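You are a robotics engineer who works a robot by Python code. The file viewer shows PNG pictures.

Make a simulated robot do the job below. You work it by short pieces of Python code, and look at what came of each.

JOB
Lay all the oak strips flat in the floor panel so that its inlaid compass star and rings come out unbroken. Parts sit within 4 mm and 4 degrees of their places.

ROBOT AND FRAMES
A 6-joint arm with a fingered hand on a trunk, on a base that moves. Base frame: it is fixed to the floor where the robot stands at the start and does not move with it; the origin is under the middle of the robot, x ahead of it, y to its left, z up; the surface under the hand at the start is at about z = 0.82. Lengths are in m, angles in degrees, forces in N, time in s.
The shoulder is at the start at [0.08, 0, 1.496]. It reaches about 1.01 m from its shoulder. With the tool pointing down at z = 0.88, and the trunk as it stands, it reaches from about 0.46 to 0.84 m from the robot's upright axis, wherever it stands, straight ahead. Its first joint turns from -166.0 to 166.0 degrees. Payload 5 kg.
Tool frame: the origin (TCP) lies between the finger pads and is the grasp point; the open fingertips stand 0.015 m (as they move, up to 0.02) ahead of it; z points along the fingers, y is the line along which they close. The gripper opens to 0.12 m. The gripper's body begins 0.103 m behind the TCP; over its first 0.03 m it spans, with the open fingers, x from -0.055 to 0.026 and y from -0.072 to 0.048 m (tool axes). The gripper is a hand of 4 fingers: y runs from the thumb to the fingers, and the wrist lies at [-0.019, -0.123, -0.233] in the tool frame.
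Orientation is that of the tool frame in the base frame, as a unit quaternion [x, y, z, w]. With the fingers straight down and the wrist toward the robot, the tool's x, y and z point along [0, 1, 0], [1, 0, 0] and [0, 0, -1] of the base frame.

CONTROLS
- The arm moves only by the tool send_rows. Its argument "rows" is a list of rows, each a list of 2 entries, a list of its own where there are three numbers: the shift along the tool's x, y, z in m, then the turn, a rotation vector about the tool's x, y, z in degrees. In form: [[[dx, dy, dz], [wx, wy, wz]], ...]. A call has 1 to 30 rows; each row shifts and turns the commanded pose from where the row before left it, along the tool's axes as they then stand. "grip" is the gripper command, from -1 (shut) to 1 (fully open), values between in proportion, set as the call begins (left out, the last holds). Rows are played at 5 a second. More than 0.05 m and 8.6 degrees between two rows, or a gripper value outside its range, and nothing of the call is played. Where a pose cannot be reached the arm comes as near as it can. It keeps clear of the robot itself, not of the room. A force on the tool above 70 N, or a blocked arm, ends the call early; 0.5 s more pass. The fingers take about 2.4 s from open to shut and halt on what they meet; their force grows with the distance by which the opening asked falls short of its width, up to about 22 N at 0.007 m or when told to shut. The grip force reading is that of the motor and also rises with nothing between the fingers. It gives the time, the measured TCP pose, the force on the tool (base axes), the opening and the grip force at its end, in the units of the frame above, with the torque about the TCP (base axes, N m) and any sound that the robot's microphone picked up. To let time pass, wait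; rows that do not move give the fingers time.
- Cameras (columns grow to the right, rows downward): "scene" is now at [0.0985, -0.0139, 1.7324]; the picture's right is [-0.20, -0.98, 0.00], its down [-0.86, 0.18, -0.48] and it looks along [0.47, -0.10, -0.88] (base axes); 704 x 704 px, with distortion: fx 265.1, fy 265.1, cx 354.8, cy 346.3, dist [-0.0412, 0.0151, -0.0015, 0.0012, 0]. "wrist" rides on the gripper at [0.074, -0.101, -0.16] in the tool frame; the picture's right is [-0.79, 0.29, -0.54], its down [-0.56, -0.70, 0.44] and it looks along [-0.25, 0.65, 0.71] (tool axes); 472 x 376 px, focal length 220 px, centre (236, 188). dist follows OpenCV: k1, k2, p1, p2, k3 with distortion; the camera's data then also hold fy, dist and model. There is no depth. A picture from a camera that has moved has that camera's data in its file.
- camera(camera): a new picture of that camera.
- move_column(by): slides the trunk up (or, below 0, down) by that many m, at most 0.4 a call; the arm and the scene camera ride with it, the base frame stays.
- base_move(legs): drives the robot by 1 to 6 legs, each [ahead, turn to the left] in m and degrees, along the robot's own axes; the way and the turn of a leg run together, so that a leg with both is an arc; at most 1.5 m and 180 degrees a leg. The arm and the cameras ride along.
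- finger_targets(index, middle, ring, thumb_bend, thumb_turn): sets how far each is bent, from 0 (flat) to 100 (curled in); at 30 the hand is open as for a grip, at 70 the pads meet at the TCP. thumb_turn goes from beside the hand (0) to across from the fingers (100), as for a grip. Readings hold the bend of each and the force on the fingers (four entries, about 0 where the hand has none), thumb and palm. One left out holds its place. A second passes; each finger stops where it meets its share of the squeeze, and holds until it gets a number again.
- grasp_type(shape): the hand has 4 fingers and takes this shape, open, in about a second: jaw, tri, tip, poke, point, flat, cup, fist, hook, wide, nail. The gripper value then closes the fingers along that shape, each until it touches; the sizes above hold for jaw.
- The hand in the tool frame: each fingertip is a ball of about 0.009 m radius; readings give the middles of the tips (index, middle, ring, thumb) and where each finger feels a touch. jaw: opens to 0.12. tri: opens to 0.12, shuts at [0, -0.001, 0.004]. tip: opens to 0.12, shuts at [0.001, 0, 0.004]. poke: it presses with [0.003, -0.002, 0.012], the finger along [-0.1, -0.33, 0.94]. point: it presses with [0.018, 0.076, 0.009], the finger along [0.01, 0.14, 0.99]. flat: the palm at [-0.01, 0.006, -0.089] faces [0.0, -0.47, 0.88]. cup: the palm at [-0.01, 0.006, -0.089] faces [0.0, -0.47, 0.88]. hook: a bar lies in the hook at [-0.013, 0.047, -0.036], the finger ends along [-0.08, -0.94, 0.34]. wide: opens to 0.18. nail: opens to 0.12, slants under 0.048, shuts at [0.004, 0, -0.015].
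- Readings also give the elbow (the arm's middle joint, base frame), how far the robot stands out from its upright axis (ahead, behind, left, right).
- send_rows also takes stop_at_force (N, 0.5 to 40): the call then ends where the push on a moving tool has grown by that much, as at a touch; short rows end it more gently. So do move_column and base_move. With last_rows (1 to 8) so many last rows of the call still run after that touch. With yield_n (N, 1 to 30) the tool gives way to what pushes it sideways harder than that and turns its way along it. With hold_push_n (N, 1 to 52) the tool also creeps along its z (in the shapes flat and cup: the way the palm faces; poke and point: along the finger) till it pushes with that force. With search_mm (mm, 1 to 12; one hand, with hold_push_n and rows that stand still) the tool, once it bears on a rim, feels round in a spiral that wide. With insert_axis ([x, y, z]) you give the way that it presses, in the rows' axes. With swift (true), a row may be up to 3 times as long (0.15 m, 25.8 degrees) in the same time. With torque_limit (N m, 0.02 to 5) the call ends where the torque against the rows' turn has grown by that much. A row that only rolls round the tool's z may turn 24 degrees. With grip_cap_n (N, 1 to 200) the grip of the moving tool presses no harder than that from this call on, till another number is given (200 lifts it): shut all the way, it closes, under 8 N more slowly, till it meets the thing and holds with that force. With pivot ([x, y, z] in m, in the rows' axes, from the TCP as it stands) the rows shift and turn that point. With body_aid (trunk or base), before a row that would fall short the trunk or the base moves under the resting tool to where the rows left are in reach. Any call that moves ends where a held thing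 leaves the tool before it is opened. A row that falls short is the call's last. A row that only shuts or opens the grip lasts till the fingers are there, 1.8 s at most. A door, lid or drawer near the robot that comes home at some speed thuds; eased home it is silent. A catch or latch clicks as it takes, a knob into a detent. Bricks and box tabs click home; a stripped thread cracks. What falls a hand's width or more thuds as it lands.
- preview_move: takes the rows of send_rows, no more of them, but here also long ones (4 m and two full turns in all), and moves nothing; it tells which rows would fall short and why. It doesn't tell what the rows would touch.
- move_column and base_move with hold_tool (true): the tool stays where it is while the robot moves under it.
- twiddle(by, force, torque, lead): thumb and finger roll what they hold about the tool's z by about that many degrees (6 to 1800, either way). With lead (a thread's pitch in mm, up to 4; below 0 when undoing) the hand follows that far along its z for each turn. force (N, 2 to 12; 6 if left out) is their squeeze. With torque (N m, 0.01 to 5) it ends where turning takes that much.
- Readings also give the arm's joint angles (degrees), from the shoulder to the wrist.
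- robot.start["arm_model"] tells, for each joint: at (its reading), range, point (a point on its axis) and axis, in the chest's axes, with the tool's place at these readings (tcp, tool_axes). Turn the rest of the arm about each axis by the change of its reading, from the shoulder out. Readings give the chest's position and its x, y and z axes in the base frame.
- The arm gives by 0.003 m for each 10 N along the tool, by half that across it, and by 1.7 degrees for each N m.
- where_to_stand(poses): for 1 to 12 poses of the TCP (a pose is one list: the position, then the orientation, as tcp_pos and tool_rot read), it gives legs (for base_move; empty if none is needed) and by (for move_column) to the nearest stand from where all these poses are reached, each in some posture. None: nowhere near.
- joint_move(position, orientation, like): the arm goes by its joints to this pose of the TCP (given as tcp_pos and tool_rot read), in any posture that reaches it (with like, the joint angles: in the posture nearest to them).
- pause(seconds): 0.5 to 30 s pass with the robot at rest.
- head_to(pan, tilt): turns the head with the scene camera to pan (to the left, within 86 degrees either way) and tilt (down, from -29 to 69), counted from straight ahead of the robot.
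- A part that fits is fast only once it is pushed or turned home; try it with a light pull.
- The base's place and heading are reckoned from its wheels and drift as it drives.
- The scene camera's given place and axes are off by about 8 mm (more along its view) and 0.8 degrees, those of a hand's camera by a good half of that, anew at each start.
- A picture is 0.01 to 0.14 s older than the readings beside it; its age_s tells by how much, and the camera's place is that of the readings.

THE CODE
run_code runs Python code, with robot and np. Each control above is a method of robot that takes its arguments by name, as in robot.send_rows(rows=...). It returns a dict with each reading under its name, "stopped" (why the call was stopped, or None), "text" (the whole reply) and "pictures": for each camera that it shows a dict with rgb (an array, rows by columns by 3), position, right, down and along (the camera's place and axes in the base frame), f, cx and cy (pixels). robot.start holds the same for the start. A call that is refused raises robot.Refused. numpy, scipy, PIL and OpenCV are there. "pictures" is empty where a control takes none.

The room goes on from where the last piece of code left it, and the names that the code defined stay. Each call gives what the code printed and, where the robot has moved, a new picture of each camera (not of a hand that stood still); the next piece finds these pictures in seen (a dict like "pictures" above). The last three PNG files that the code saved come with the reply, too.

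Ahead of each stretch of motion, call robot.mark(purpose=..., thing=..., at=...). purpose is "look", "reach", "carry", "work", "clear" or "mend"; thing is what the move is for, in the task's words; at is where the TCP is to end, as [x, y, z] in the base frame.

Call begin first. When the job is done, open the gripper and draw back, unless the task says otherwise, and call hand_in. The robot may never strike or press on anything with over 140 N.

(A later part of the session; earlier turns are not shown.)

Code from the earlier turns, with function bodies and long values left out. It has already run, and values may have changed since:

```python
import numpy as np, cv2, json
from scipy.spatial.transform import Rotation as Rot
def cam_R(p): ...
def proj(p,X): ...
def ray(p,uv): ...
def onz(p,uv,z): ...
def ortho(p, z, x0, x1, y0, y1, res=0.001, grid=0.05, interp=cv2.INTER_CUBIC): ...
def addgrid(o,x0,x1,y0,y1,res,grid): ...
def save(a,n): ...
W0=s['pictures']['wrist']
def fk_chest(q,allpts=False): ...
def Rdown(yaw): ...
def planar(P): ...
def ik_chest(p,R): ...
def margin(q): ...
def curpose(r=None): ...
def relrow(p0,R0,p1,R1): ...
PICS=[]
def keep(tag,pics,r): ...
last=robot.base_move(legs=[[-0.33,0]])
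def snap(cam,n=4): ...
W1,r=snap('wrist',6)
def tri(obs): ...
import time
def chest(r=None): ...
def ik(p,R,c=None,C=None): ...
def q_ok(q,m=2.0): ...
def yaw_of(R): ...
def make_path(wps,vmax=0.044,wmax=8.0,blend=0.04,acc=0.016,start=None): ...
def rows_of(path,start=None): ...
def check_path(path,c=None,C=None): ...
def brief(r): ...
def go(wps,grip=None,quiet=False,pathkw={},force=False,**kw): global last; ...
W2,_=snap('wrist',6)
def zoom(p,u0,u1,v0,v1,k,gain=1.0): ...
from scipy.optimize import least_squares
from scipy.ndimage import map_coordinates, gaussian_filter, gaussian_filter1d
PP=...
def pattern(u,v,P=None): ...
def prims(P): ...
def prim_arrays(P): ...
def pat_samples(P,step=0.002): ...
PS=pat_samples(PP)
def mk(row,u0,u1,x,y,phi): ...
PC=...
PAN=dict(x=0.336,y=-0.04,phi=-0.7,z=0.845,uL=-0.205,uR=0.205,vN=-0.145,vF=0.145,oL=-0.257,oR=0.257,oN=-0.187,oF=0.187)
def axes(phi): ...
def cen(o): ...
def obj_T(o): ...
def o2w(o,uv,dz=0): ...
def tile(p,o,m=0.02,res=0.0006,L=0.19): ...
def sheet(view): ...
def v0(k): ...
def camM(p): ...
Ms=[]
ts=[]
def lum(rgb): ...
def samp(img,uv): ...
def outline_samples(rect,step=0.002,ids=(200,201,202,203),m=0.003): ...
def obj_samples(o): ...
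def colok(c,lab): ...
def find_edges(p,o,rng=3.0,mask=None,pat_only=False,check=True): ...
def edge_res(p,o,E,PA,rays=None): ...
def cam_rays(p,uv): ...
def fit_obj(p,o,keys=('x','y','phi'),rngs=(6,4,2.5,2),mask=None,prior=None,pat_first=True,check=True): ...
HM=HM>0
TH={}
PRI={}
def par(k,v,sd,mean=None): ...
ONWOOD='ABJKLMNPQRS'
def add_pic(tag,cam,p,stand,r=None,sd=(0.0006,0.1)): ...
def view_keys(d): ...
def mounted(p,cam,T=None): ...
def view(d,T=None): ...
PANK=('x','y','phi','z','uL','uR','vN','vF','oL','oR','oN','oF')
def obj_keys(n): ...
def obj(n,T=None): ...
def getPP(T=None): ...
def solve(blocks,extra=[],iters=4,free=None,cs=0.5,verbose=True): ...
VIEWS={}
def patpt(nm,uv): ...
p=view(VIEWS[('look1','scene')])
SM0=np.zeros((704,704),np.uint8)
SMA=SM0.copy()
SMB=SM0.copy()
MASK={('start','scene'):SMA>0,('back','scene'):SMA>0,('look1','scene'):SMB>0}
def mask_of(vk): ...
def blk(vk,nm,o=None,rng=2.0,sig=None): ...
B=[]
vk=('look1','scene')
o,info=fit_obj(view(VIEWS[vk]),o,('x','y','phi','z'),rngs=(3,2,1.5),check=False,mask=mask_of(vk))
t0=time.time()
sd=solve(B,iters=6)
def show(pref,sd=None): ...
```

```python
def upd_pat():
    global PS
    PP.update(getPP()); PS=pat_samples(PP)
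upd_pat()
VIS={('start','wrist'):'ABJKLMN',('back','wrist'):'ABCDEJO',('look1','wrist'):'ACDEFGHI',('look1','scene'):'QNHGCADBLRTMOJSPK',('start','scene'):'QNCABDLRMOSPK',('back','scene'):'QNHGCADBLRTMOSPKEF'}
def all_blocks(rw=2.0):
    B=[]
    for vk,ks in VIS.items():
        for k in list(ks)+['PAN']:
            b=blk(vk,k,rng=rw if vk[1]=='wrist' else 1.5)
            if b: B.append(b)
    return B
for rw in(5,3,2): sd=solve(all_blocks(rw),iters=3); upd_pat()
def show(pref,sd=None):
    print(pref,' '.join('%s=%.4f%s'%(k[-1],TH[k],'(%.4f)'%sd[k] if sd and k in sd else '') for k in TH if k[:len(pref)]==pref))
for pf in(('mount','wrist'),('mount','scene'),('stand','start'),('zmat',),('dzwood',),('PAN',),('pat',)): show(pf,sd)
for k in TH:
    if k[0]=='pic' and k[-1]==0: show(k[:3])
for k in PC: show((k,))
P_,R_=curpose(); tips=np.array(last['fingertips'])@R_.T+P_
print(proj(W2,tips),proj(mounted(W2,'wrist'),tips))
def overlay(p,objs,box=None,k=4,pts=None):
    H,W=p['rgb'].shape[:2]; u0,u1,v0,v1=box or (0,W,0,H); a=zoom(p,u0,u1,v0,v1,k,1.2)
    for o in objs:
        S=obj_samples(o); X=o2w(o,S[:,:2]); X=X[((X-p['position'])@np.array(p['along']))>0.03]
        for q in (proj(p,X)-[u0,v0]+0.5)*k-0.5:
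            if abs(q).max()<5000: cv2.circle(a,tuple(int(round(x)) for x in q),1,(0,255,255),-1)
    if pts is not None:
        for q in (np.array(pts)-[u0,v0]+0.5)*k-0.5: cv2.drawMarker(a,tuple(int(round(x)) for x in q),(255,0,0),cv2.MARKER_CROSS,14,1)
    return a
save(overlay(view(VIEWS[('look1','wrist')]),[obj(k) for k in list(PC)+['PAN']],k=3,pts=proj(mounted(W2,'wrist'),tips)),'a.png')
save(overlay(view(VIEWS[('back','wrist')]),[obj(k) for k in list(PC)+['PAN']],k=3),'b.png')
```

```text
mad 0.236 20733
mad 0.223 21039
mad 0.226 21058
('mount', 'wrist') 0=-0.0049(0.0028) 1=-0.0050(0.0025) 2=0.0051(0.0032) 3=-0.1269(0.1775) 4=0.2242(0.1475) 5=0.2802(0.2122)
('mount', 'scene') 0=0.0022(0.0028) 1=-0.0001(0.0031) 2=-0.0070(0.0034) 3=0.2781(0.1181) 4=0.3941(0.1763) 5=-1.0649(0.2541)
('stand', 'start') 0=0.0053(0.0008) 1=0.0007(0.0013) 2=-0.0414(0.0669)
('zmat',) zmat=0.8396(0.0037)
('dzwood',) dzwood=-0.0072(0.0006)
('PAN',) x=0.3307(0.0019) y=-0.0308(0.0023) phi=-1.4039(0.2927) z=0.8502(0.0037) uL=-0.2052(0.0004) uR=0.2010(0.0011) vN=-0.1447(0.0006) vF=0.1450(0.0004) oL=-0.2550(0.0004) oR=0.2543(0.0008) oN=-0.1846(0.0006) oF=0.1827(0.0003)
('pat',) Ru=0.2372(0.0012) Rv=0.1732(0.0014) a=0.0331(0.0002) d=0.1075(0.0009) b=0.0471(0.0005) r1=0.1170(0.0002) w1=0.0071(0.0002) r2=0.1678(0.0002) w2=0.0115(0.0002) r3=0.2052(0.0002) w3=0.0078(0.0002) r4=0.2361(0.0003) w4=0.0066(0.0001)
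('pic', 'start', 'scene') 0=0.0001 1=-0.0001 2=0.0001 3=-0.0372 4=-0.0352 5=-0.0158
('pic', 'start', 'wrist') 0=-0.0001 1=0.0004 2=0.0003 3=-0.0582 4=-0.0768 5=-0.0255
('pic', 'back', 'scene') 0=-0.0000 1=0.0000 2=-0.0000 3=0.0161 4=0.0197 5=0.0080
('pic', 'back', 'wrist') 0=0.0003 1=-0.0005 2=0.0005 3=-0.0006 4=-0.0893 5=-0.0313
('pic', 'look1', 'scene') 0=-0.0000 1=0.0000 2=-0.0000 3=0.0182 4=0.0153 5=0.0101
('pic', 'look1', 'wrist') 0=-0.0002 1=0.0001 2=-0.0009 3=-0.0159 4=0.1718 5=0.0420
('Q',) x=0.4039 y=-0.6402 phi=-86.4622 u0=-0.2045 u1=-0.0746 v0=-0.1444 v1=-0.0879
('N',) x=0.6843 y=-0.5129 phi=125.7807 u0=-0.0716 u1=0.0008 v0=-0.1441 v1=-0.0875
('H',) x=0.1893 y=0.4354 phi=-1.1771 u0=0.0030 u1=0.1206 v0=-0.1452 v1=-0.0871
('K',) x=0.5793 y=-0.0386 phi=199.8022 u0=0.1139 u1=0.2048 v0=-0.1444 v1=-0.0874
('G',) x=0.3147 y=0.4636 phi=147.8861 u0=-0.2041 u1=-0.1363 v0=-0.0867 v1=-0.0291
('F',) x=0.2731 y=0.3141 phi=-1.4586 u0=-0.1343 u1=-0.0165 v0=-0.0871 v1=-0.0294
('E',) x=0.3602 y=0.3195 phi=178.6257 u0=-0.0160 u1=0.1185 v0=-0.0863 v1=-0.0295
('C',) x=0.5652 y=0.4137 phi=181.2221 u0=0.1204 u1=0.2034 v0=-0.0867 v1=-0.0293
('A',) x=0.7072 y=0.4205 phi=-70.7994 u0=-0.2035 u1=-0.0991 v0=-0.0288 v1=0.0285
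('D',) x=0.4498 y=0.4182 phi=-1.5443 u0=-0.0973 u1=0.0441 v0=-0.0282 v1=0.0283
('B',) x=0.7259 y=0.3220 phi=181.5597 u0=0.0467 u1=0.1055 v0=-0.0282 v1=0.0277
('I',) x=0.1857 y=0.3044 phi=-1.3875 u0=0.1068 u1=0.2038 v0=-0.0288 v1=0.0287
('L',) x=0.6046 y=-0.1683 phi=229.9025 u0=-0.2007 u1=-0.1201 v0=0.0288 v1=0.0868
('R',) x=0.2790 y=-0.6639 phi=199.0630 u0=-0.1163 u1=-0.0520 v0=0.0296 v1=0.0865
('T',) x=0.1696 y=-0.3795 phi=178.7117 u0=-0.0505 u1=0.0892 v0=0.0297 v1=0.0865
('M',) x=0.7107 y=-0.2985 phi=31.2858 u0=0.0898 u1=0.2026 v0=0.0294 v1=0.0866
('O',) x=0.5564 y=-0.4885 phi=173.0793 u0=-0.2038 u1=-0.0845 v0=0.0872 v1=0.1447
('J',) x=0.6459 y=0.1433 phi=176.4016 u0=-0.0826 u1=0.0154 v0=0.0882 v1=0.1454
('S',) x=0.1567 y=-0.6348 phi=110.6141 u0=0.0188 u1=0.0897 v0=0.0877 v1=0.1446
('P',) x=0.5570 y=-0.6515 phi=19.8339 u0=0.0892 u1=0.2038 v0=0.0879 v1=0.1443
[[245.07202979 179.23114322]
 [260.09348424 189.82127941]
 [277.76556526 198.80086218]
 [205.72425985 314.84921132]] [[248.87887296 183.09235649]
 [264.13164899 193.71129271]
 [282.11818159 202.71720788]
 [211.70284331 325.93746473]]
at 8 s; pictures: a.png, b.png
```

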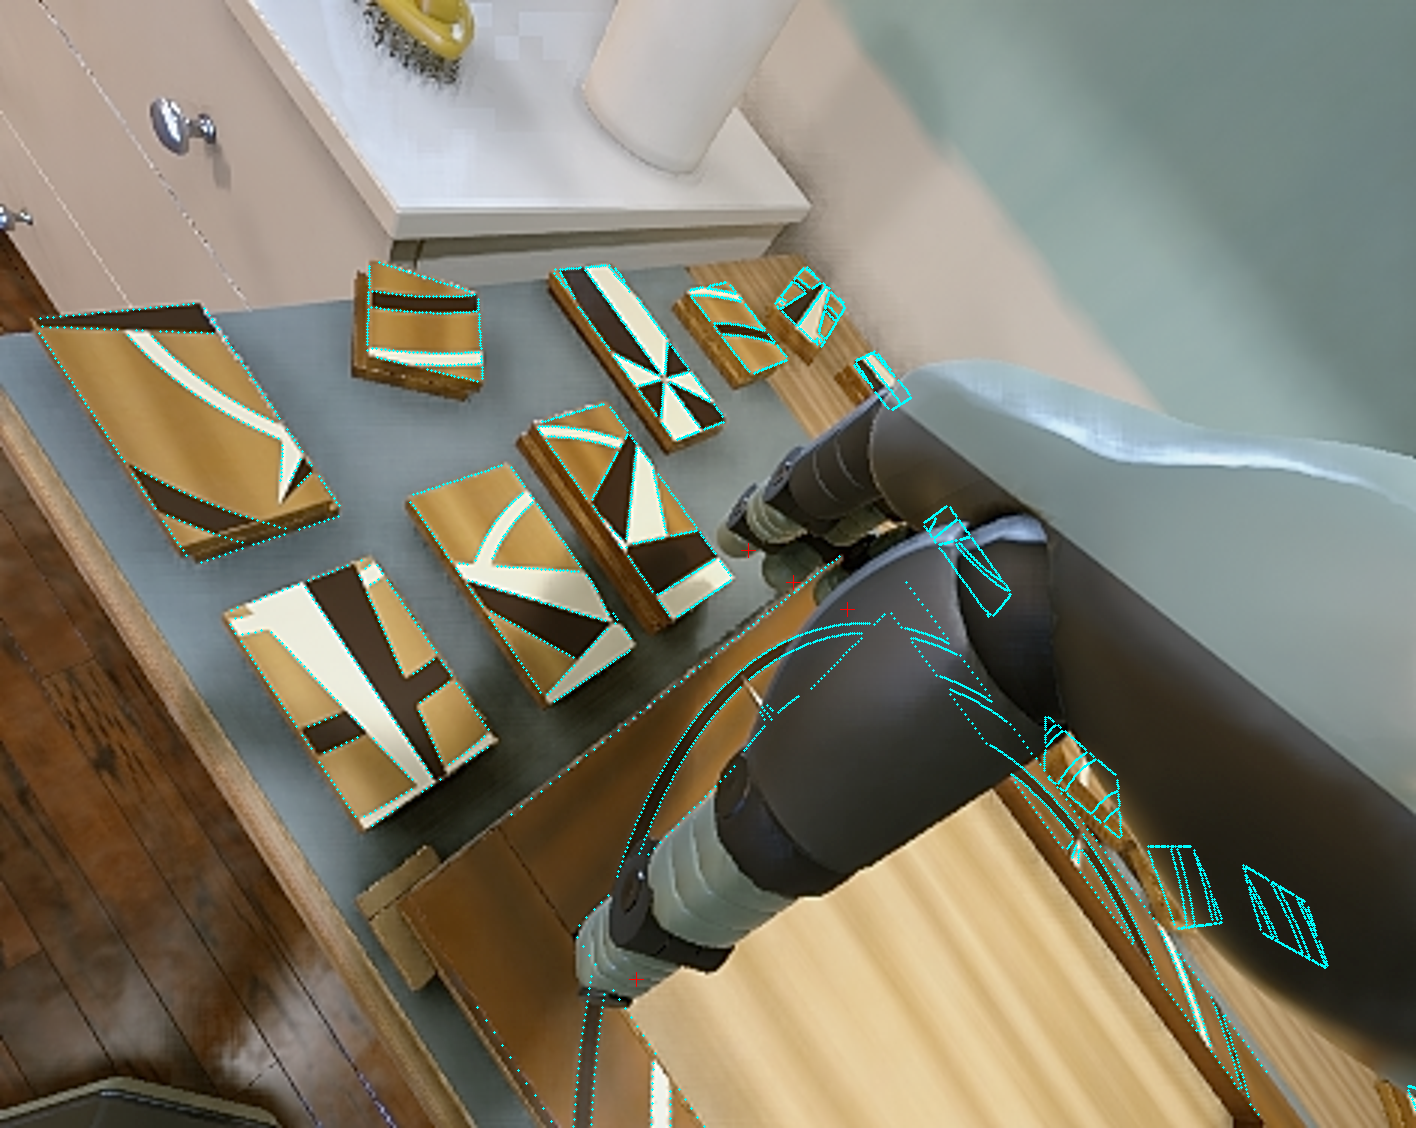

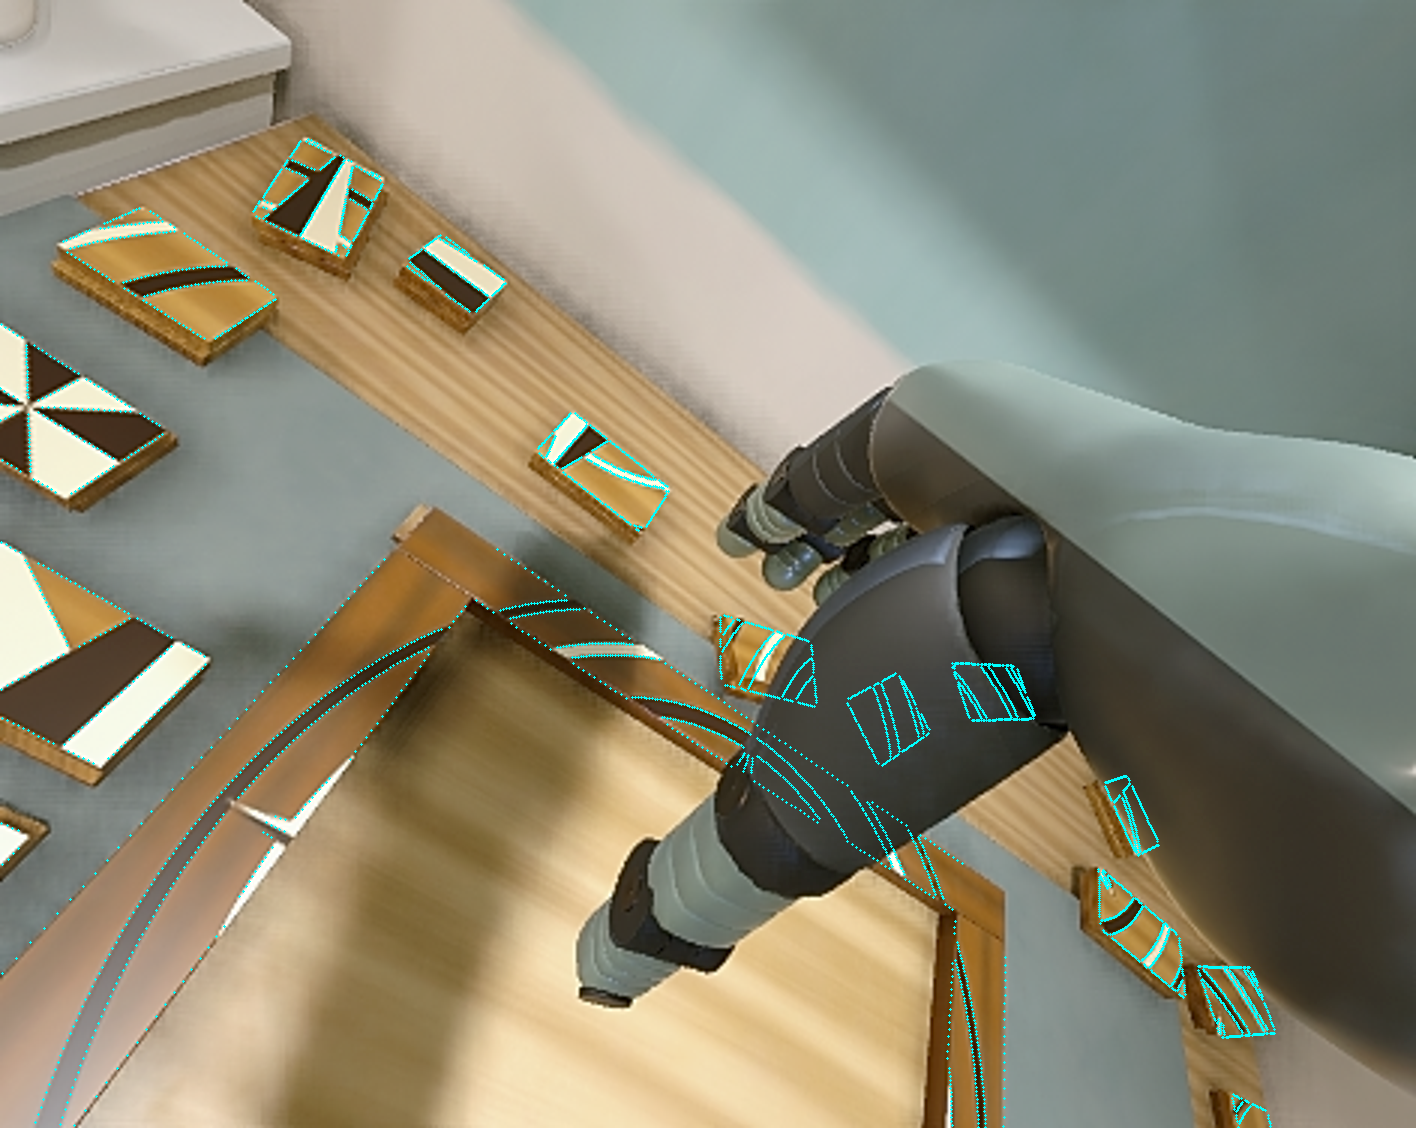

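```python
for n in PC:
    par((n,'dz'),0,0.008 if n in 'CKLOP' else 0.0004)
    for k in('tu','tv'): par((n,k),0,6 if n in 'CKLOP' else 0.05)
PRI[('dzwood',)]=(0,0.02)
def obj_keys(n): return [('PAN',k) for k in PANK] if n=='PAN' else [(n,k) for k in('x','y','phi','u0','u1','v0','v1','dz','tu','tv')]+[('zmat',),('dzwood',)]
def obj(n,T=None):
    T=T or TH
    if n=='PAN': return {k:T[('PAN',k)] for k in PANK}
    o=dict(PC[n]); o.update({k:T[(n,k)] for k in('x','y','phi','u0','u1','v0','v1')}); o['z']=T[('zmat',)]+(T[('dzwood',)] if n in ONWOOD else 0)+T[(n,'dz')]
    o['tilt']=(T[(n,'tu')],T[(n,'tv')]); return o
TH[('H','u1')]=0.1125; PRI[('H','u1')]=(0.1125,0.003); TH[('PAN','uR')]=0.205
TIPOBS=np.array([[245.6,178.8],[261.3,189.8]]); TIPS0=np.array([[0.0083,0.068,0.0044],[-0.0135,0.0688,0.0047]])
MOUNT_T=np.mean(ts,0); MOUNT_R=Rot.from_matrix(Ms).mean().as_matrix()
WNOM=dict(position=MOUNT_T,right=MOUNT_R[:,0],down=MOUNT_R[:,1],along=MOUNT_R[:,2],f=220.3,cx=236.,cy=188.)
EXTRA=[(lambda T:((proj(mounted(WNOM,'wrist',T),TIPS0)-TIPOBS)/1.0).ravel(),[('mount','wrist',i) for i in range(6)])]
def blk(vk,nm,o=None,rng=2.0,sig=None):
    p=view(VIEWS[vk]); o=o or obj(nm); E=find_edges(p,o,rng,mask_of(vk),check=vk[1]=='wrist')
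    if len(E)<25: return None
    if vk[1]=='scene': E[E[:,2]>=200,3]*=0.4
    return (vk,nm,E,cam_rays(p,E[:,:2]),sig or (0.8 if vk[1]=='wrist' else 1.5))
for rw in(3,3,2,2): sd=solve(all_blocks(rw),EXTRA,iters=3); upd_pat()
for pf in(('mount','wrist'),('mount','scene'),('stand','start'),('zmat',),('dzwood',),('PAN',),('pat',)): show(pf,sd)
for k in TH:
    if k[0]=='pic' and k[-1]==0: show(k[:3])
for k in PC: show((k,))
save(zoom(W0,190,420,230,376,7,1.2),'a.png')
save(zoom(W1,200,472,180,376,6,1.2),'b.png')
save(zoom(W2,0,240,200,376,7,1.5),'c.png')
```

```text
mad 0.211 20953
mad 0.209 21059
mad 0.209 21055
mad 0.209 21058
('mount', 'wrist') 0=-0.0013(0.0008) 1=-0.0022(0.0010) 2=0.0065(0.0028) 3=-0.3584(0.1685) 4=0.2295(0.1271) 5=0.4914(0.1827)
('mount', 'scene') 0=0.0048(0.0032) 1=-0.0013(0.0030) 2=-0.0017(0.0027) 3=0.1532(0.1539) 4=0.4246(0.1872) 5=-0.8502(0.2207)
('stand', 'start') 0=0.0050(0.0008) 1=-0.0011(0.0012) 2=-0.0540(0.0780)
('zmat',) zmat=0.8420(0.0022)
('dzwood',) dzwood=-0.0114(0.0009)
('PAN',) x=0.3291(0.0017) y=-0.0342(0.0010) phi=-1.6625(0.2534) z=0.8513(0.0022) uL=-0.2041(0.0005) uR=0.2018(0.0011) vN=-0.1436(0.0006) vF=0.1442(0.0004) oL=-0.2535(0.0005) oR=0.2520(0.0012) oN=-0.1833(0.0006) oF=0.1819(0.0004)
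('pat',) Ru=0.2356(0.0012) Rv=0.1731(0.0014) a=0.0329(0.0002) d=0.1068(0.0009) b=0.0470(0.0005) r1=0.1163(0.0002) w1=0.0071(0.0002) r2=0.1667(0.0003) w2=0.0114(0.0002) r3=0.2039(0.0003) w3=0.0076(0.0002) r4=0.2347(0.0004) w4=0.0066(0.0001)
('pic', 'start', 'scene') 0=-0.0000 1=-0.0000 2=0.0000 3=-0.0157 4=-0.0031 5=0.0025
('pic', 'start', 'wrist') 0=0.0001 1=0.0001 2=-0.0001 3=0.0374 4=-0.0322 5=-0.0268
('pic', 'back', 'scene') 0=-0.0000 1=0.0000 2=-0.0000 3=0.0067 4=0.0029 5=-0.0004
('pic', 'back', 'wrist') 0=0.0005 1=-0.0004 2=0.0005 3=-0.0567 4=-0.0705 5=-0.0085
('pic', 'look1', 'scene') 0=0.0000 1=0.0000 2=-0.0000 3=0.0066 4=0.0003 5=-0.0004
('pic', 'look1', 'wrist') 0=-0.0006 1=0.0004 2=-0.0004 3=0.0006 4=0.1015 5=0.0374
('Q',) x=0.4019 y=-0.6407 phi=-86.7566 u0=-0.2040 u1=-0.0725 v0=-0.1445 v1=-0.0875 dz=0.0000 tu=-0.0001 tv=0.0000
('N',) x=0.6792 y=-0.5168 phi=126.1008 u0=-0.0711 u1=0.0007 v0=-0.1444 v1=-0.0873 dz=0.0000 tu=-0.0003 tv=0.0002
('H',) x=0.1900 y=0.4292 phi=-1.5217 u0=0.0031 u1=0.1113 v0=-0.1442 v1=-0.0867 dz=-0.0000 tu=-0.0016 tv=-0.0005
('K',) x=0.5770 y=-0.0429 phi=200.1609 u0=0.1172 u1=0.2073 v0=-0.1445 v1=-0.0876 dz=0.0087 tu=5.5271 tv=0.8715
('G',) x=0.3145 y=0.4557 phi=147.4493 u0=-0.2027 u1=-0.1358 v0=-0.0865 v1=-0.0292 dz=0.0000 tu=0.0015 tv=-0.0014
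('F',) x=0.2730 y=0.3092 phi=-1.7688 u0=-0.1334 u1=-0.0166 v0=-0.0867 v1=-0.0294 dz=-0.0001 tu=0.0001 tv=-0.0011
('E',) x=0.3598 y=0.3139 phi=178.3478 u0=-0.0158 u1=0.1177 v0=-0.0859 v1=-0.0295 dz=0.0000 tu=-0.0001 tv=0.0022
('C',) x=0.5627 y=0.4066 phi=181.0176 u0=0.1198 u1=0.2019 v0=-0.0864 v1=-0.0296 dz=0.0003 tu=-0.2219 tv=-0.2346
('A',) x=0.7090 y=0.4148 phi=-71.1243 u0=-0.2025 u1=-0.0981 v0=-0.0287 v1=0.0286 dz=-0.0001 tu=-0.0006 tv=-0.0008
('D',) x=0.4486 y=0.4110 phi=-1.7649 u0=-0.0968 u1=0.0438 v0=-0.0282 v1=0.0281 dz=0.0001 tu=-0.0010 tv=0.0000
('B',) x=0.7259 y=0.3163 phi=181.2103 u0=0.0458 u1=0.1048 v0=-0.0283 v1=0.0280 dz=0.0001 tu=0.0004 tv=0.0001
('I',) x=0.1864 y=0.2987 phi=-1.6795 u0=0.1062 u1=0.2025 v0=-0.0286 v1=0.0285 dz=-0.0000 tu=0.0004 tv=-0.0002
('L',) x=0.6014 y=-0.1707 phi=224.8112 u0=-0.2022 u1=-0.1153 v0=0.0292 v1=0.0866 dz=0.0058 tu=5.2978 tv=-5.9689
('R',) x=0.2764 y=-0.6650 phi=199.0864 u0=-0.1196 u1=-0.0503 v0=0.0295 v1=0.0865 dz=0.0000 tu=0.0001 tv=-0.0000
('T',) x=0.1672 y=-0.3793 phi=178.2950 u0=-0.0500 u1=0.0896 v0=0.0295 v1=0.0865 dz=0.0000 tu=0.0000 tv=0.0001
('M',) x=0.7073 y=-0.3047 phi=31.1160 u0=0.0890 u1=0.2018 v0=0.0294 v1=0.0864 dz=-0.0000 tu=-0.0002 tv=0.0018
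('O',) x=0.5492 y=-0.4881 phi=173.0179 u0=-0.2026 u1=-0.0842 v0=0.0874 v1=0.1443 dz=0.0010 tu=0.3126 tv=0.0934
('J',) x=0.6443 y=0.1370 phi=175.9670 u0=-0.0828 u1=0.0154 v0=0.0877 v1=0.1448 dz=-0.0000 tu=-0.0006 tv=0.0003
('S',) x=0.1551 y=-0.6346 phi=110.6152 u0=0.0181 u1=0.0883 v0=0.0875 v1=0.1445 dz=0.0000 tu=0.0000 tv=0.0000
('P',) x=0.5532 y=-0.6527 phi=19.5424 u0=0.0881 u1=0.2038 v0=0.0875 v1=0.1445 dz=0.0010 tu=-0.6471 tv=0.2607
at 8 s; pictures: a.png, b.png, c.png
```

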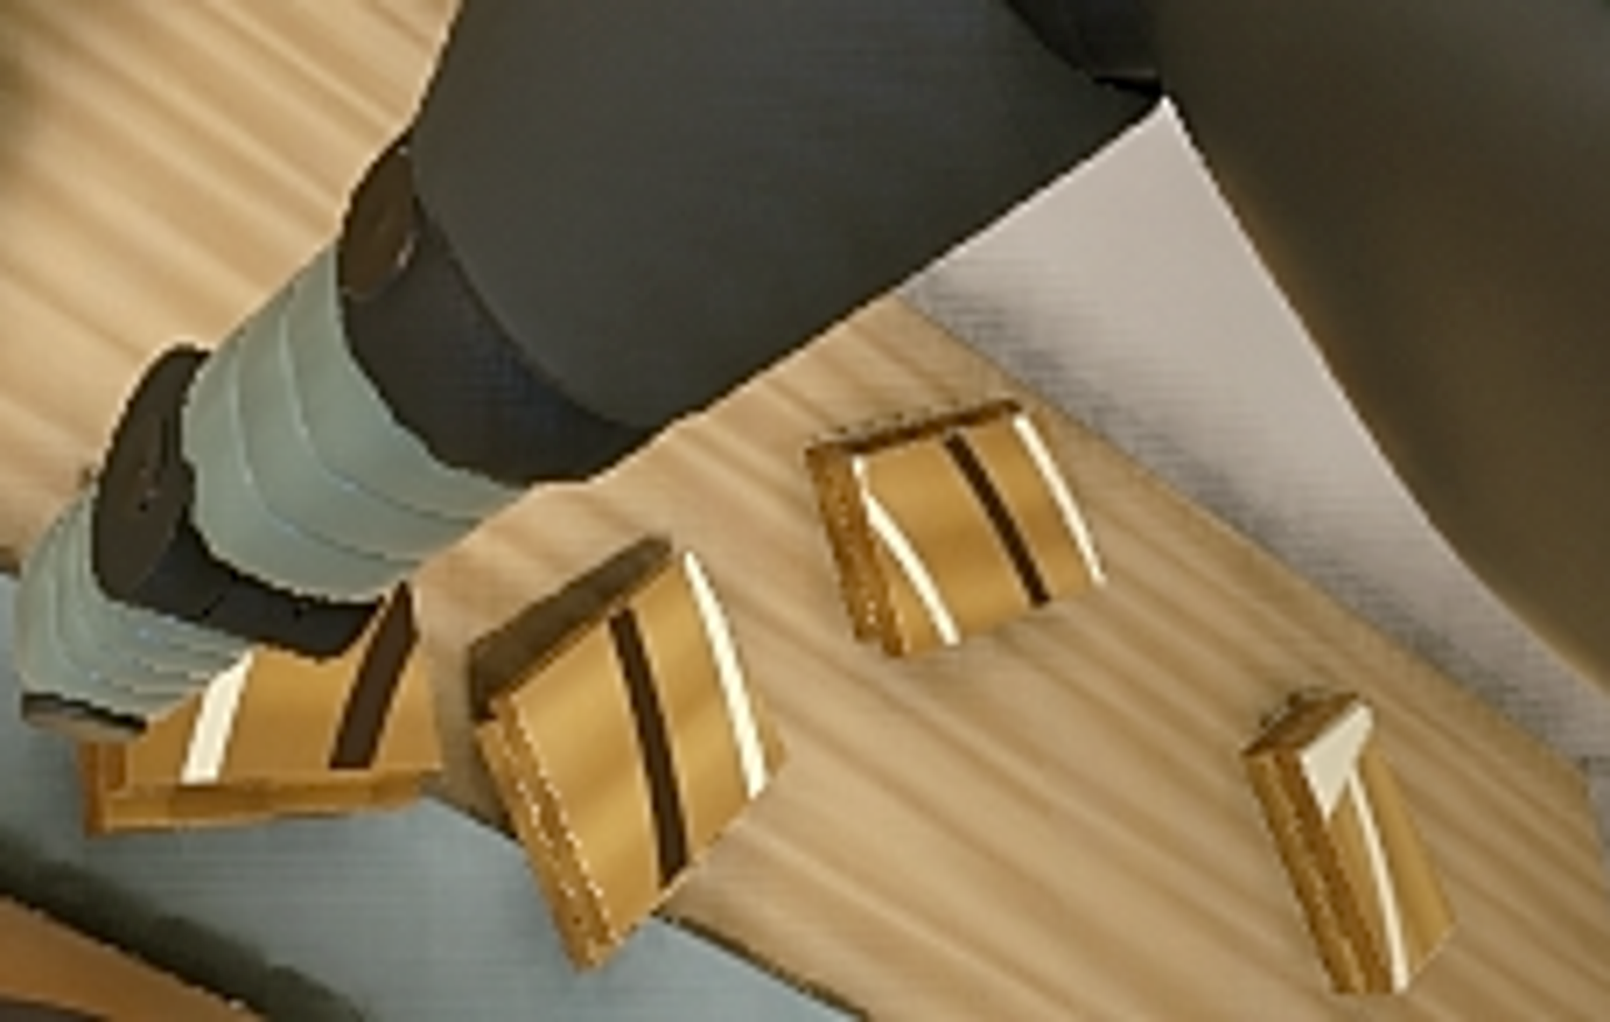

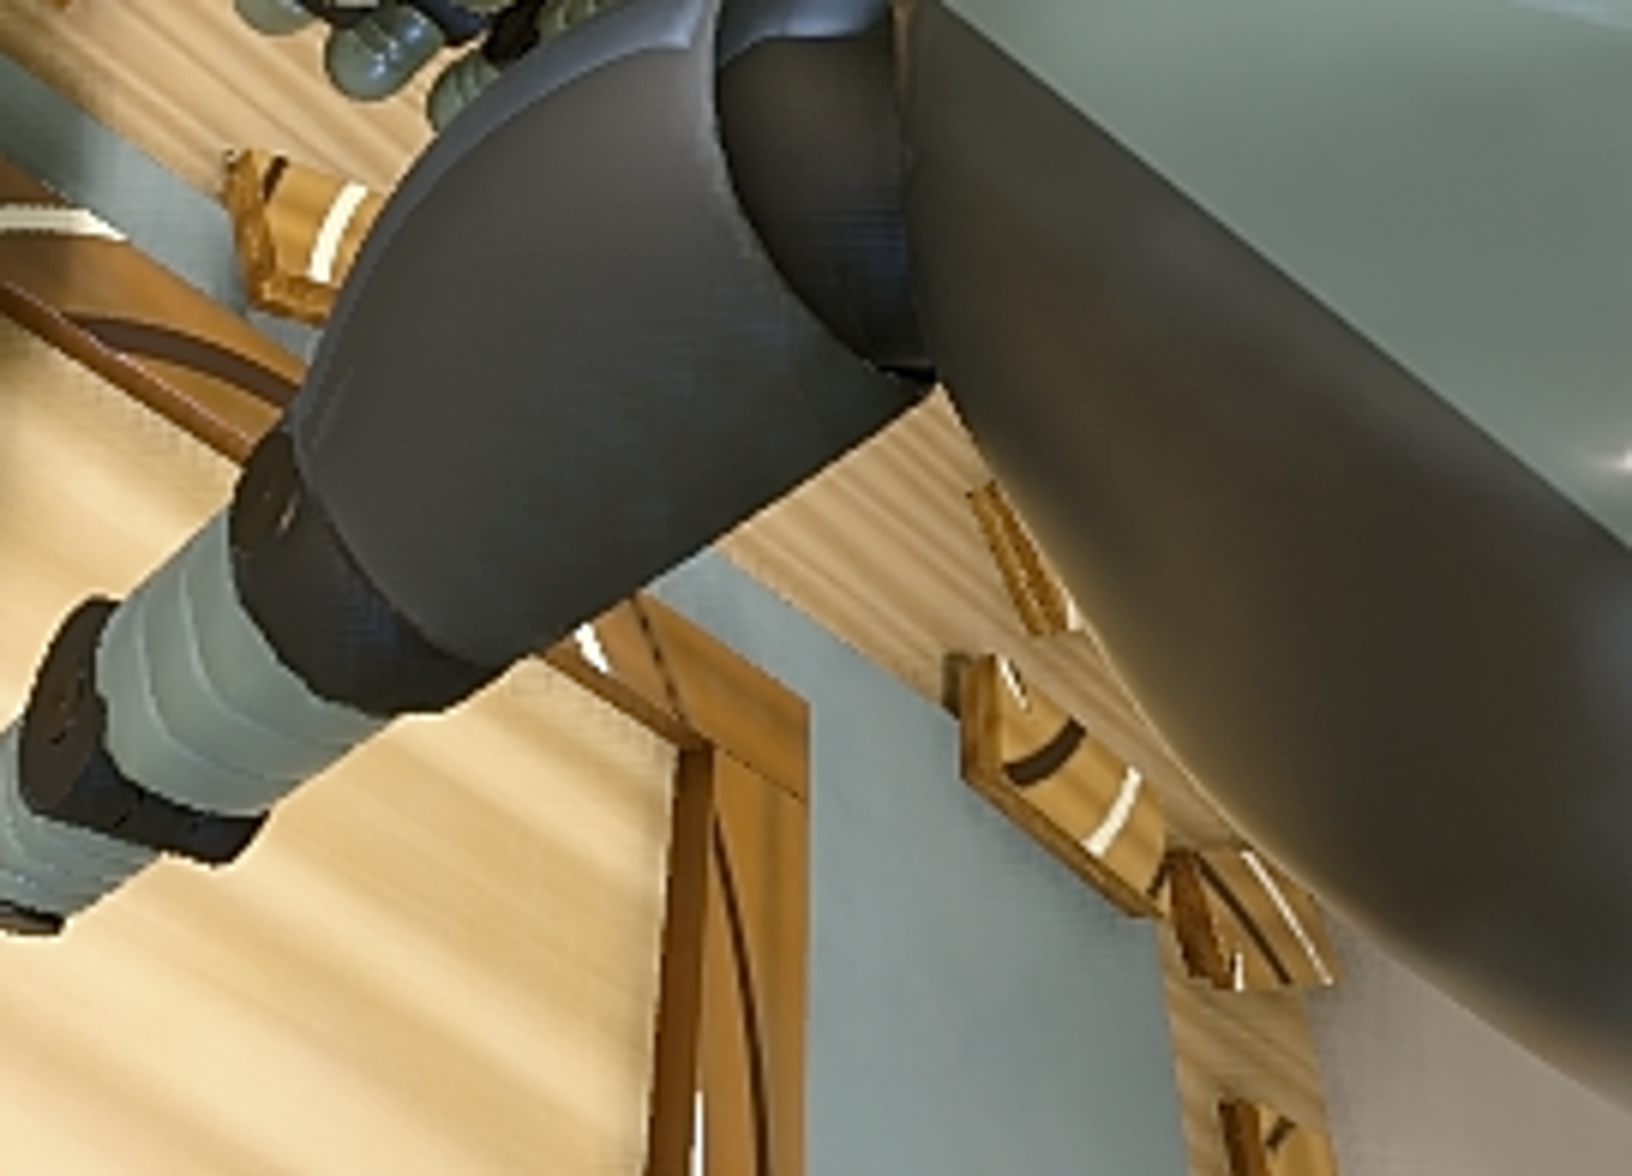

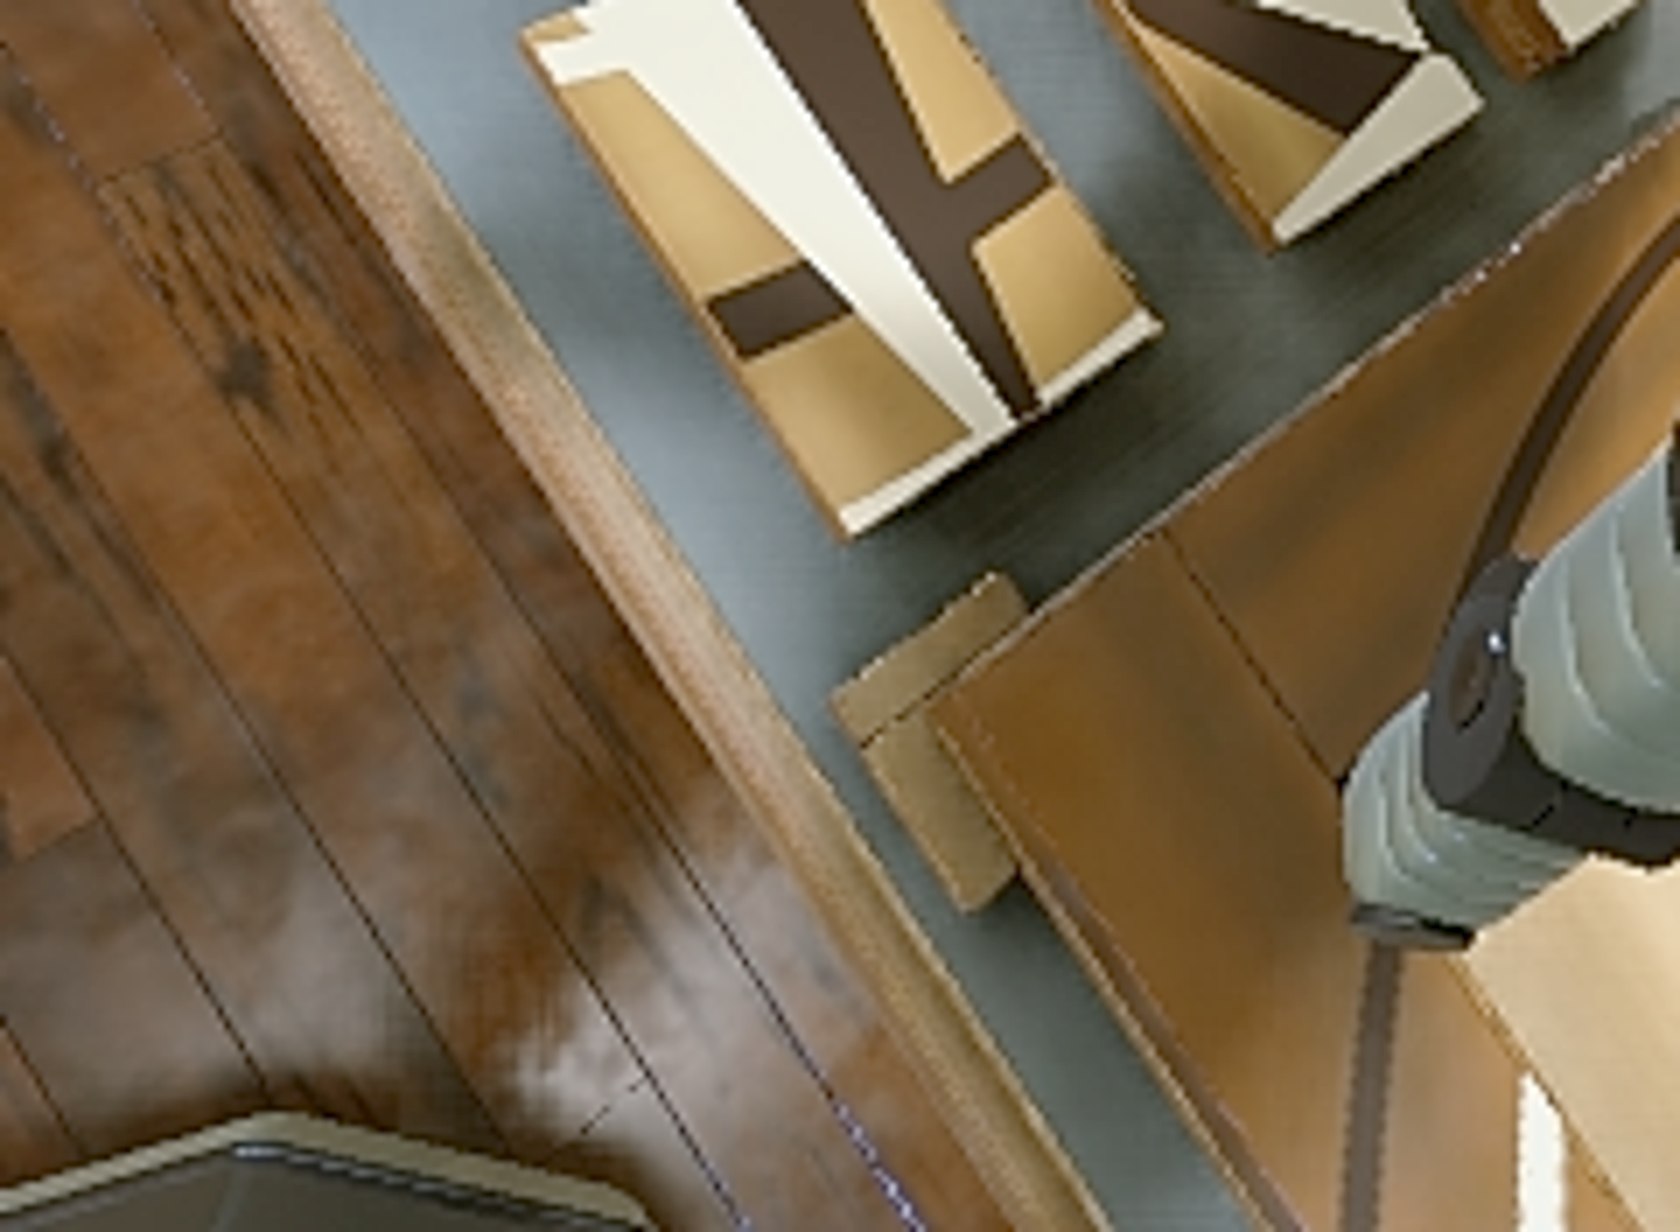

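```python
def draw_lines(p,box,k,lines,gain=1.3):
    u0,u1,v0,v1=box; a=zoom(p,u0,u1,v0,v1,k,gain).copy()
    for X,col in lines:
        X=np.array(X); 
        for i in range(len(X)-1):
            Y=X[i]+np.linspace(0,1,25)[:,None]*(X[i+1]-X[i])
            for q in (proj(p,Y)-[u0,v0]+0.5)*k-0.5: cv2.circle(a,tuple(int(round(x)) for x in q),1,col,-1)
    return a
Pn=obj('PAN'); p2=view(VIEWS[('look1','wrist')]); p1=view(VIEWS[('back','wrist')])
def pl(v,dz,u0=-0.204,u1=-0.05): return o2w(Pn,np.array([[u0,v],[u1,v]]),dz)
save(draw_lines(p2,(195,255,320,376),18,[(pl(-0.1445,0,-0.204,-0.13),(0,255,255)),(pl(-0.1385,-0.009,-0.204,-0.13),(255,0,0))],1.0),'a.png')
save(draw_lines(p1,(145,255,185,265),13,[(pl(0.1445,0),(0,255,255)),(pl(0.1445,-0.018),(255,0,0))],1.6),'b.png')
def prof(o,u,t=0.018,l=0.006):
    pts=[(o['v0'],0),(o['v1'],0),(o['v1'],-t/2),(o['v1']+l,-t/2),(o['v1']+l,-t),(o['v0']+l,-t),(o['v0']+l,-t/2),(o['v0'],-t/2),(o['v0'],0)]
    return [o2w(o,np.array([u,v]),dz) for v,dz in pts]
oH,oG,oE=obj('H'),obj('G'),obj('E')
a=draw_lines(p2,(50,125,155,195),16,[(prof(oH,oH['u1']),(0,255,255))],1.5)
b=draw_lines(p2,(105,180,95,140),16,[(prof(oG,oG['u0']),(0,255,255))],1.5)
save(np.vstack([a,b]),'c.png')
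```

```text
at 8 s; pictures: a.png, b.png, c.png
```

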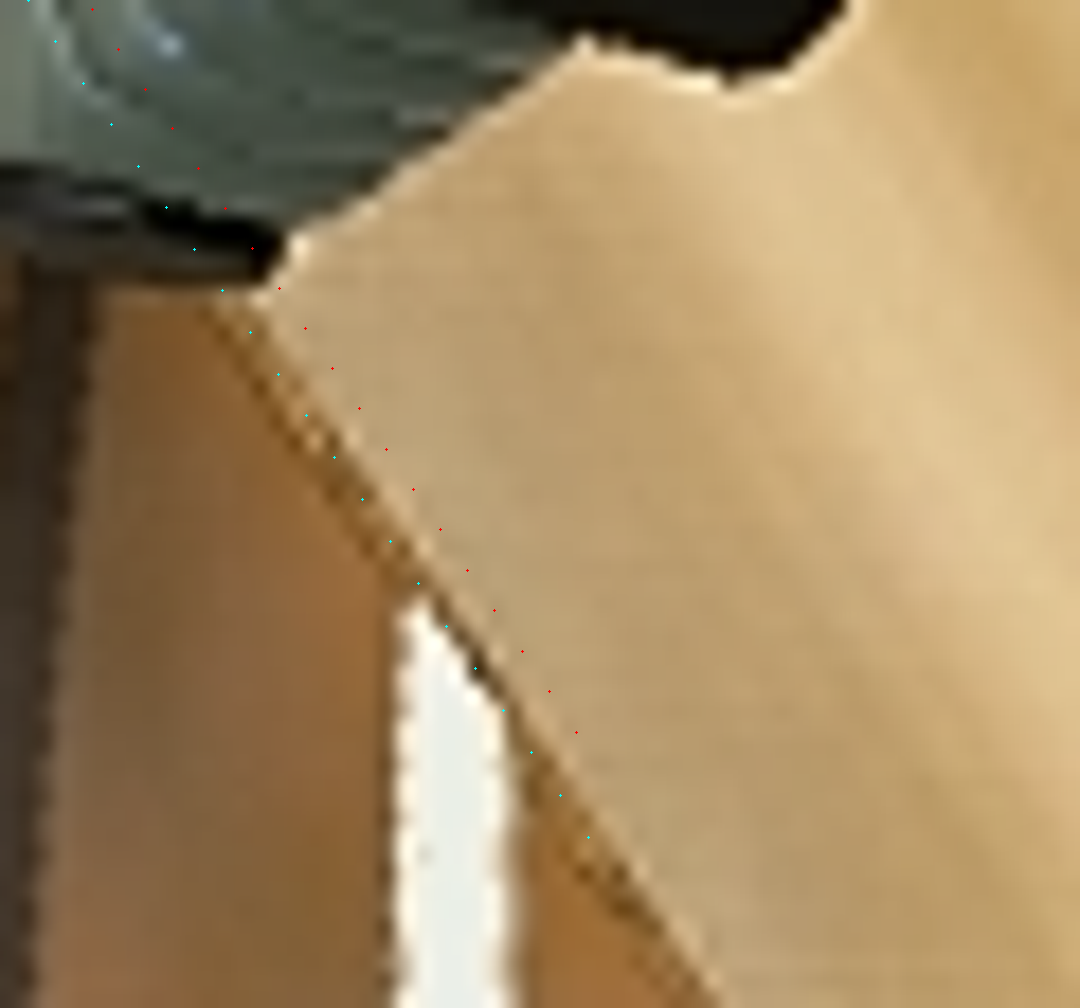

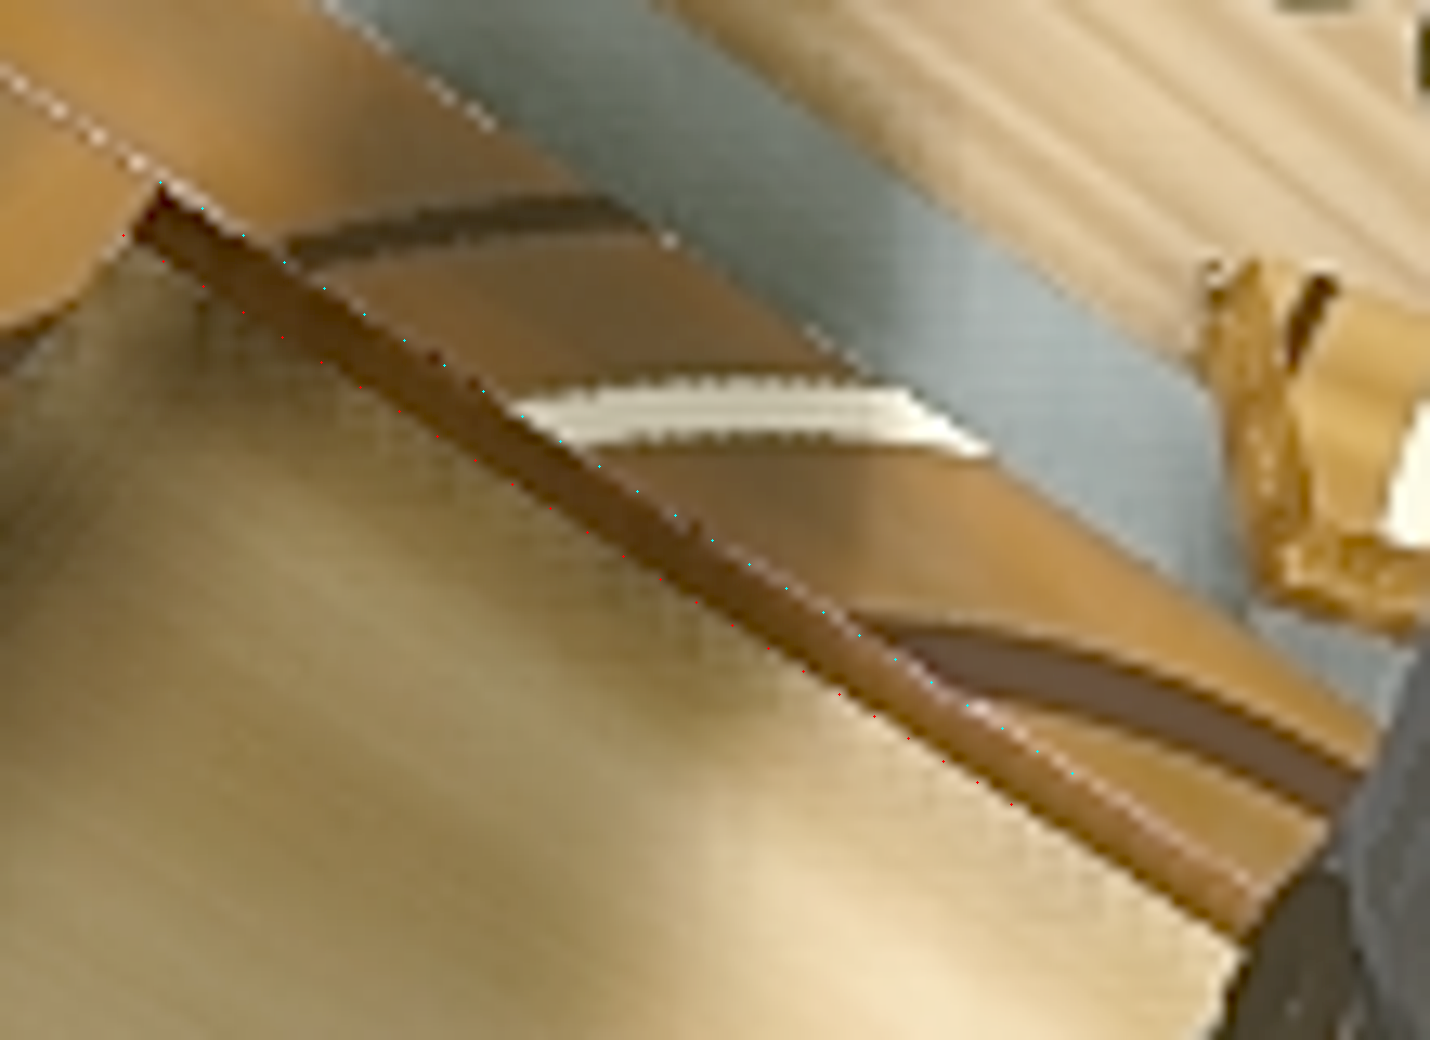

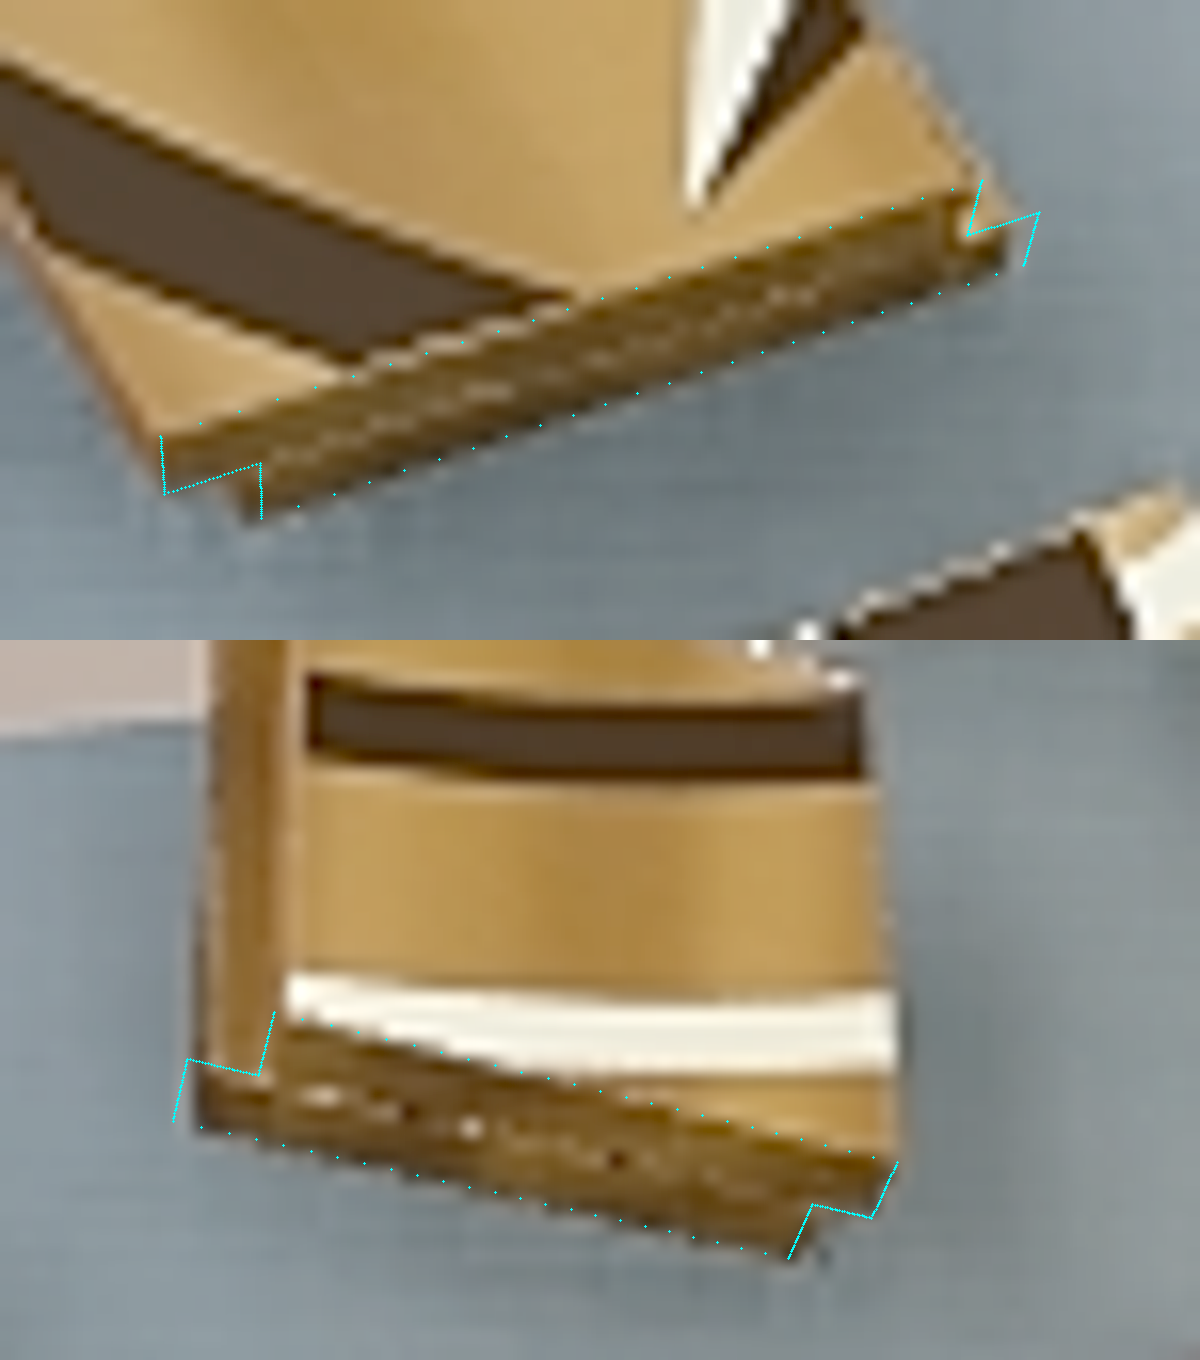

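```python
s0=view(VIEWS[('start','scene')]); s1=view(VIEWS[('look1','scene')]); w0=view(VIEWS[('start','wrist')])
save(np.hstack([zoom(s0,440,580,230,480,5,1.2),zoom(s1,430,570,200,450,5,1.2)]),'a.png')
save(np.hstack([zoom(s0,70,230,290,490,5,1.0),zoom(s1,80,240,250,450,5,1.0)]),'b.png')
print('dresser top back right',tri([(s0,(189.5,323)),(s1,(195.5,282)),(p1,(96,12.5)),(p2,(269.3,68.5))]))
print('table back left',tri([(p1,(103.5,38)),(p2,(266,84.5)),(w0,(23,68))]))
print('front top corner',onz(p2,[[132,70]],0.905))
```

```text
dresser top back right (array([0.7999, 0.5102, 0.8511]), [array([-0.6, -0.2]), array([-0.3,  0.1]), array([0. , 1.4]), array([0.7, 0.2])])
table back left (array([0.8055, 0.4896, 0.8067]), [array([ 0.5, -0.1]), array([-0.2,  0.2]), array([-0.7, -0.3])])
front top corner [[0.29095215 0.46810864 0.905     ]]
at 8 s; pictures: a.png, b.png
```

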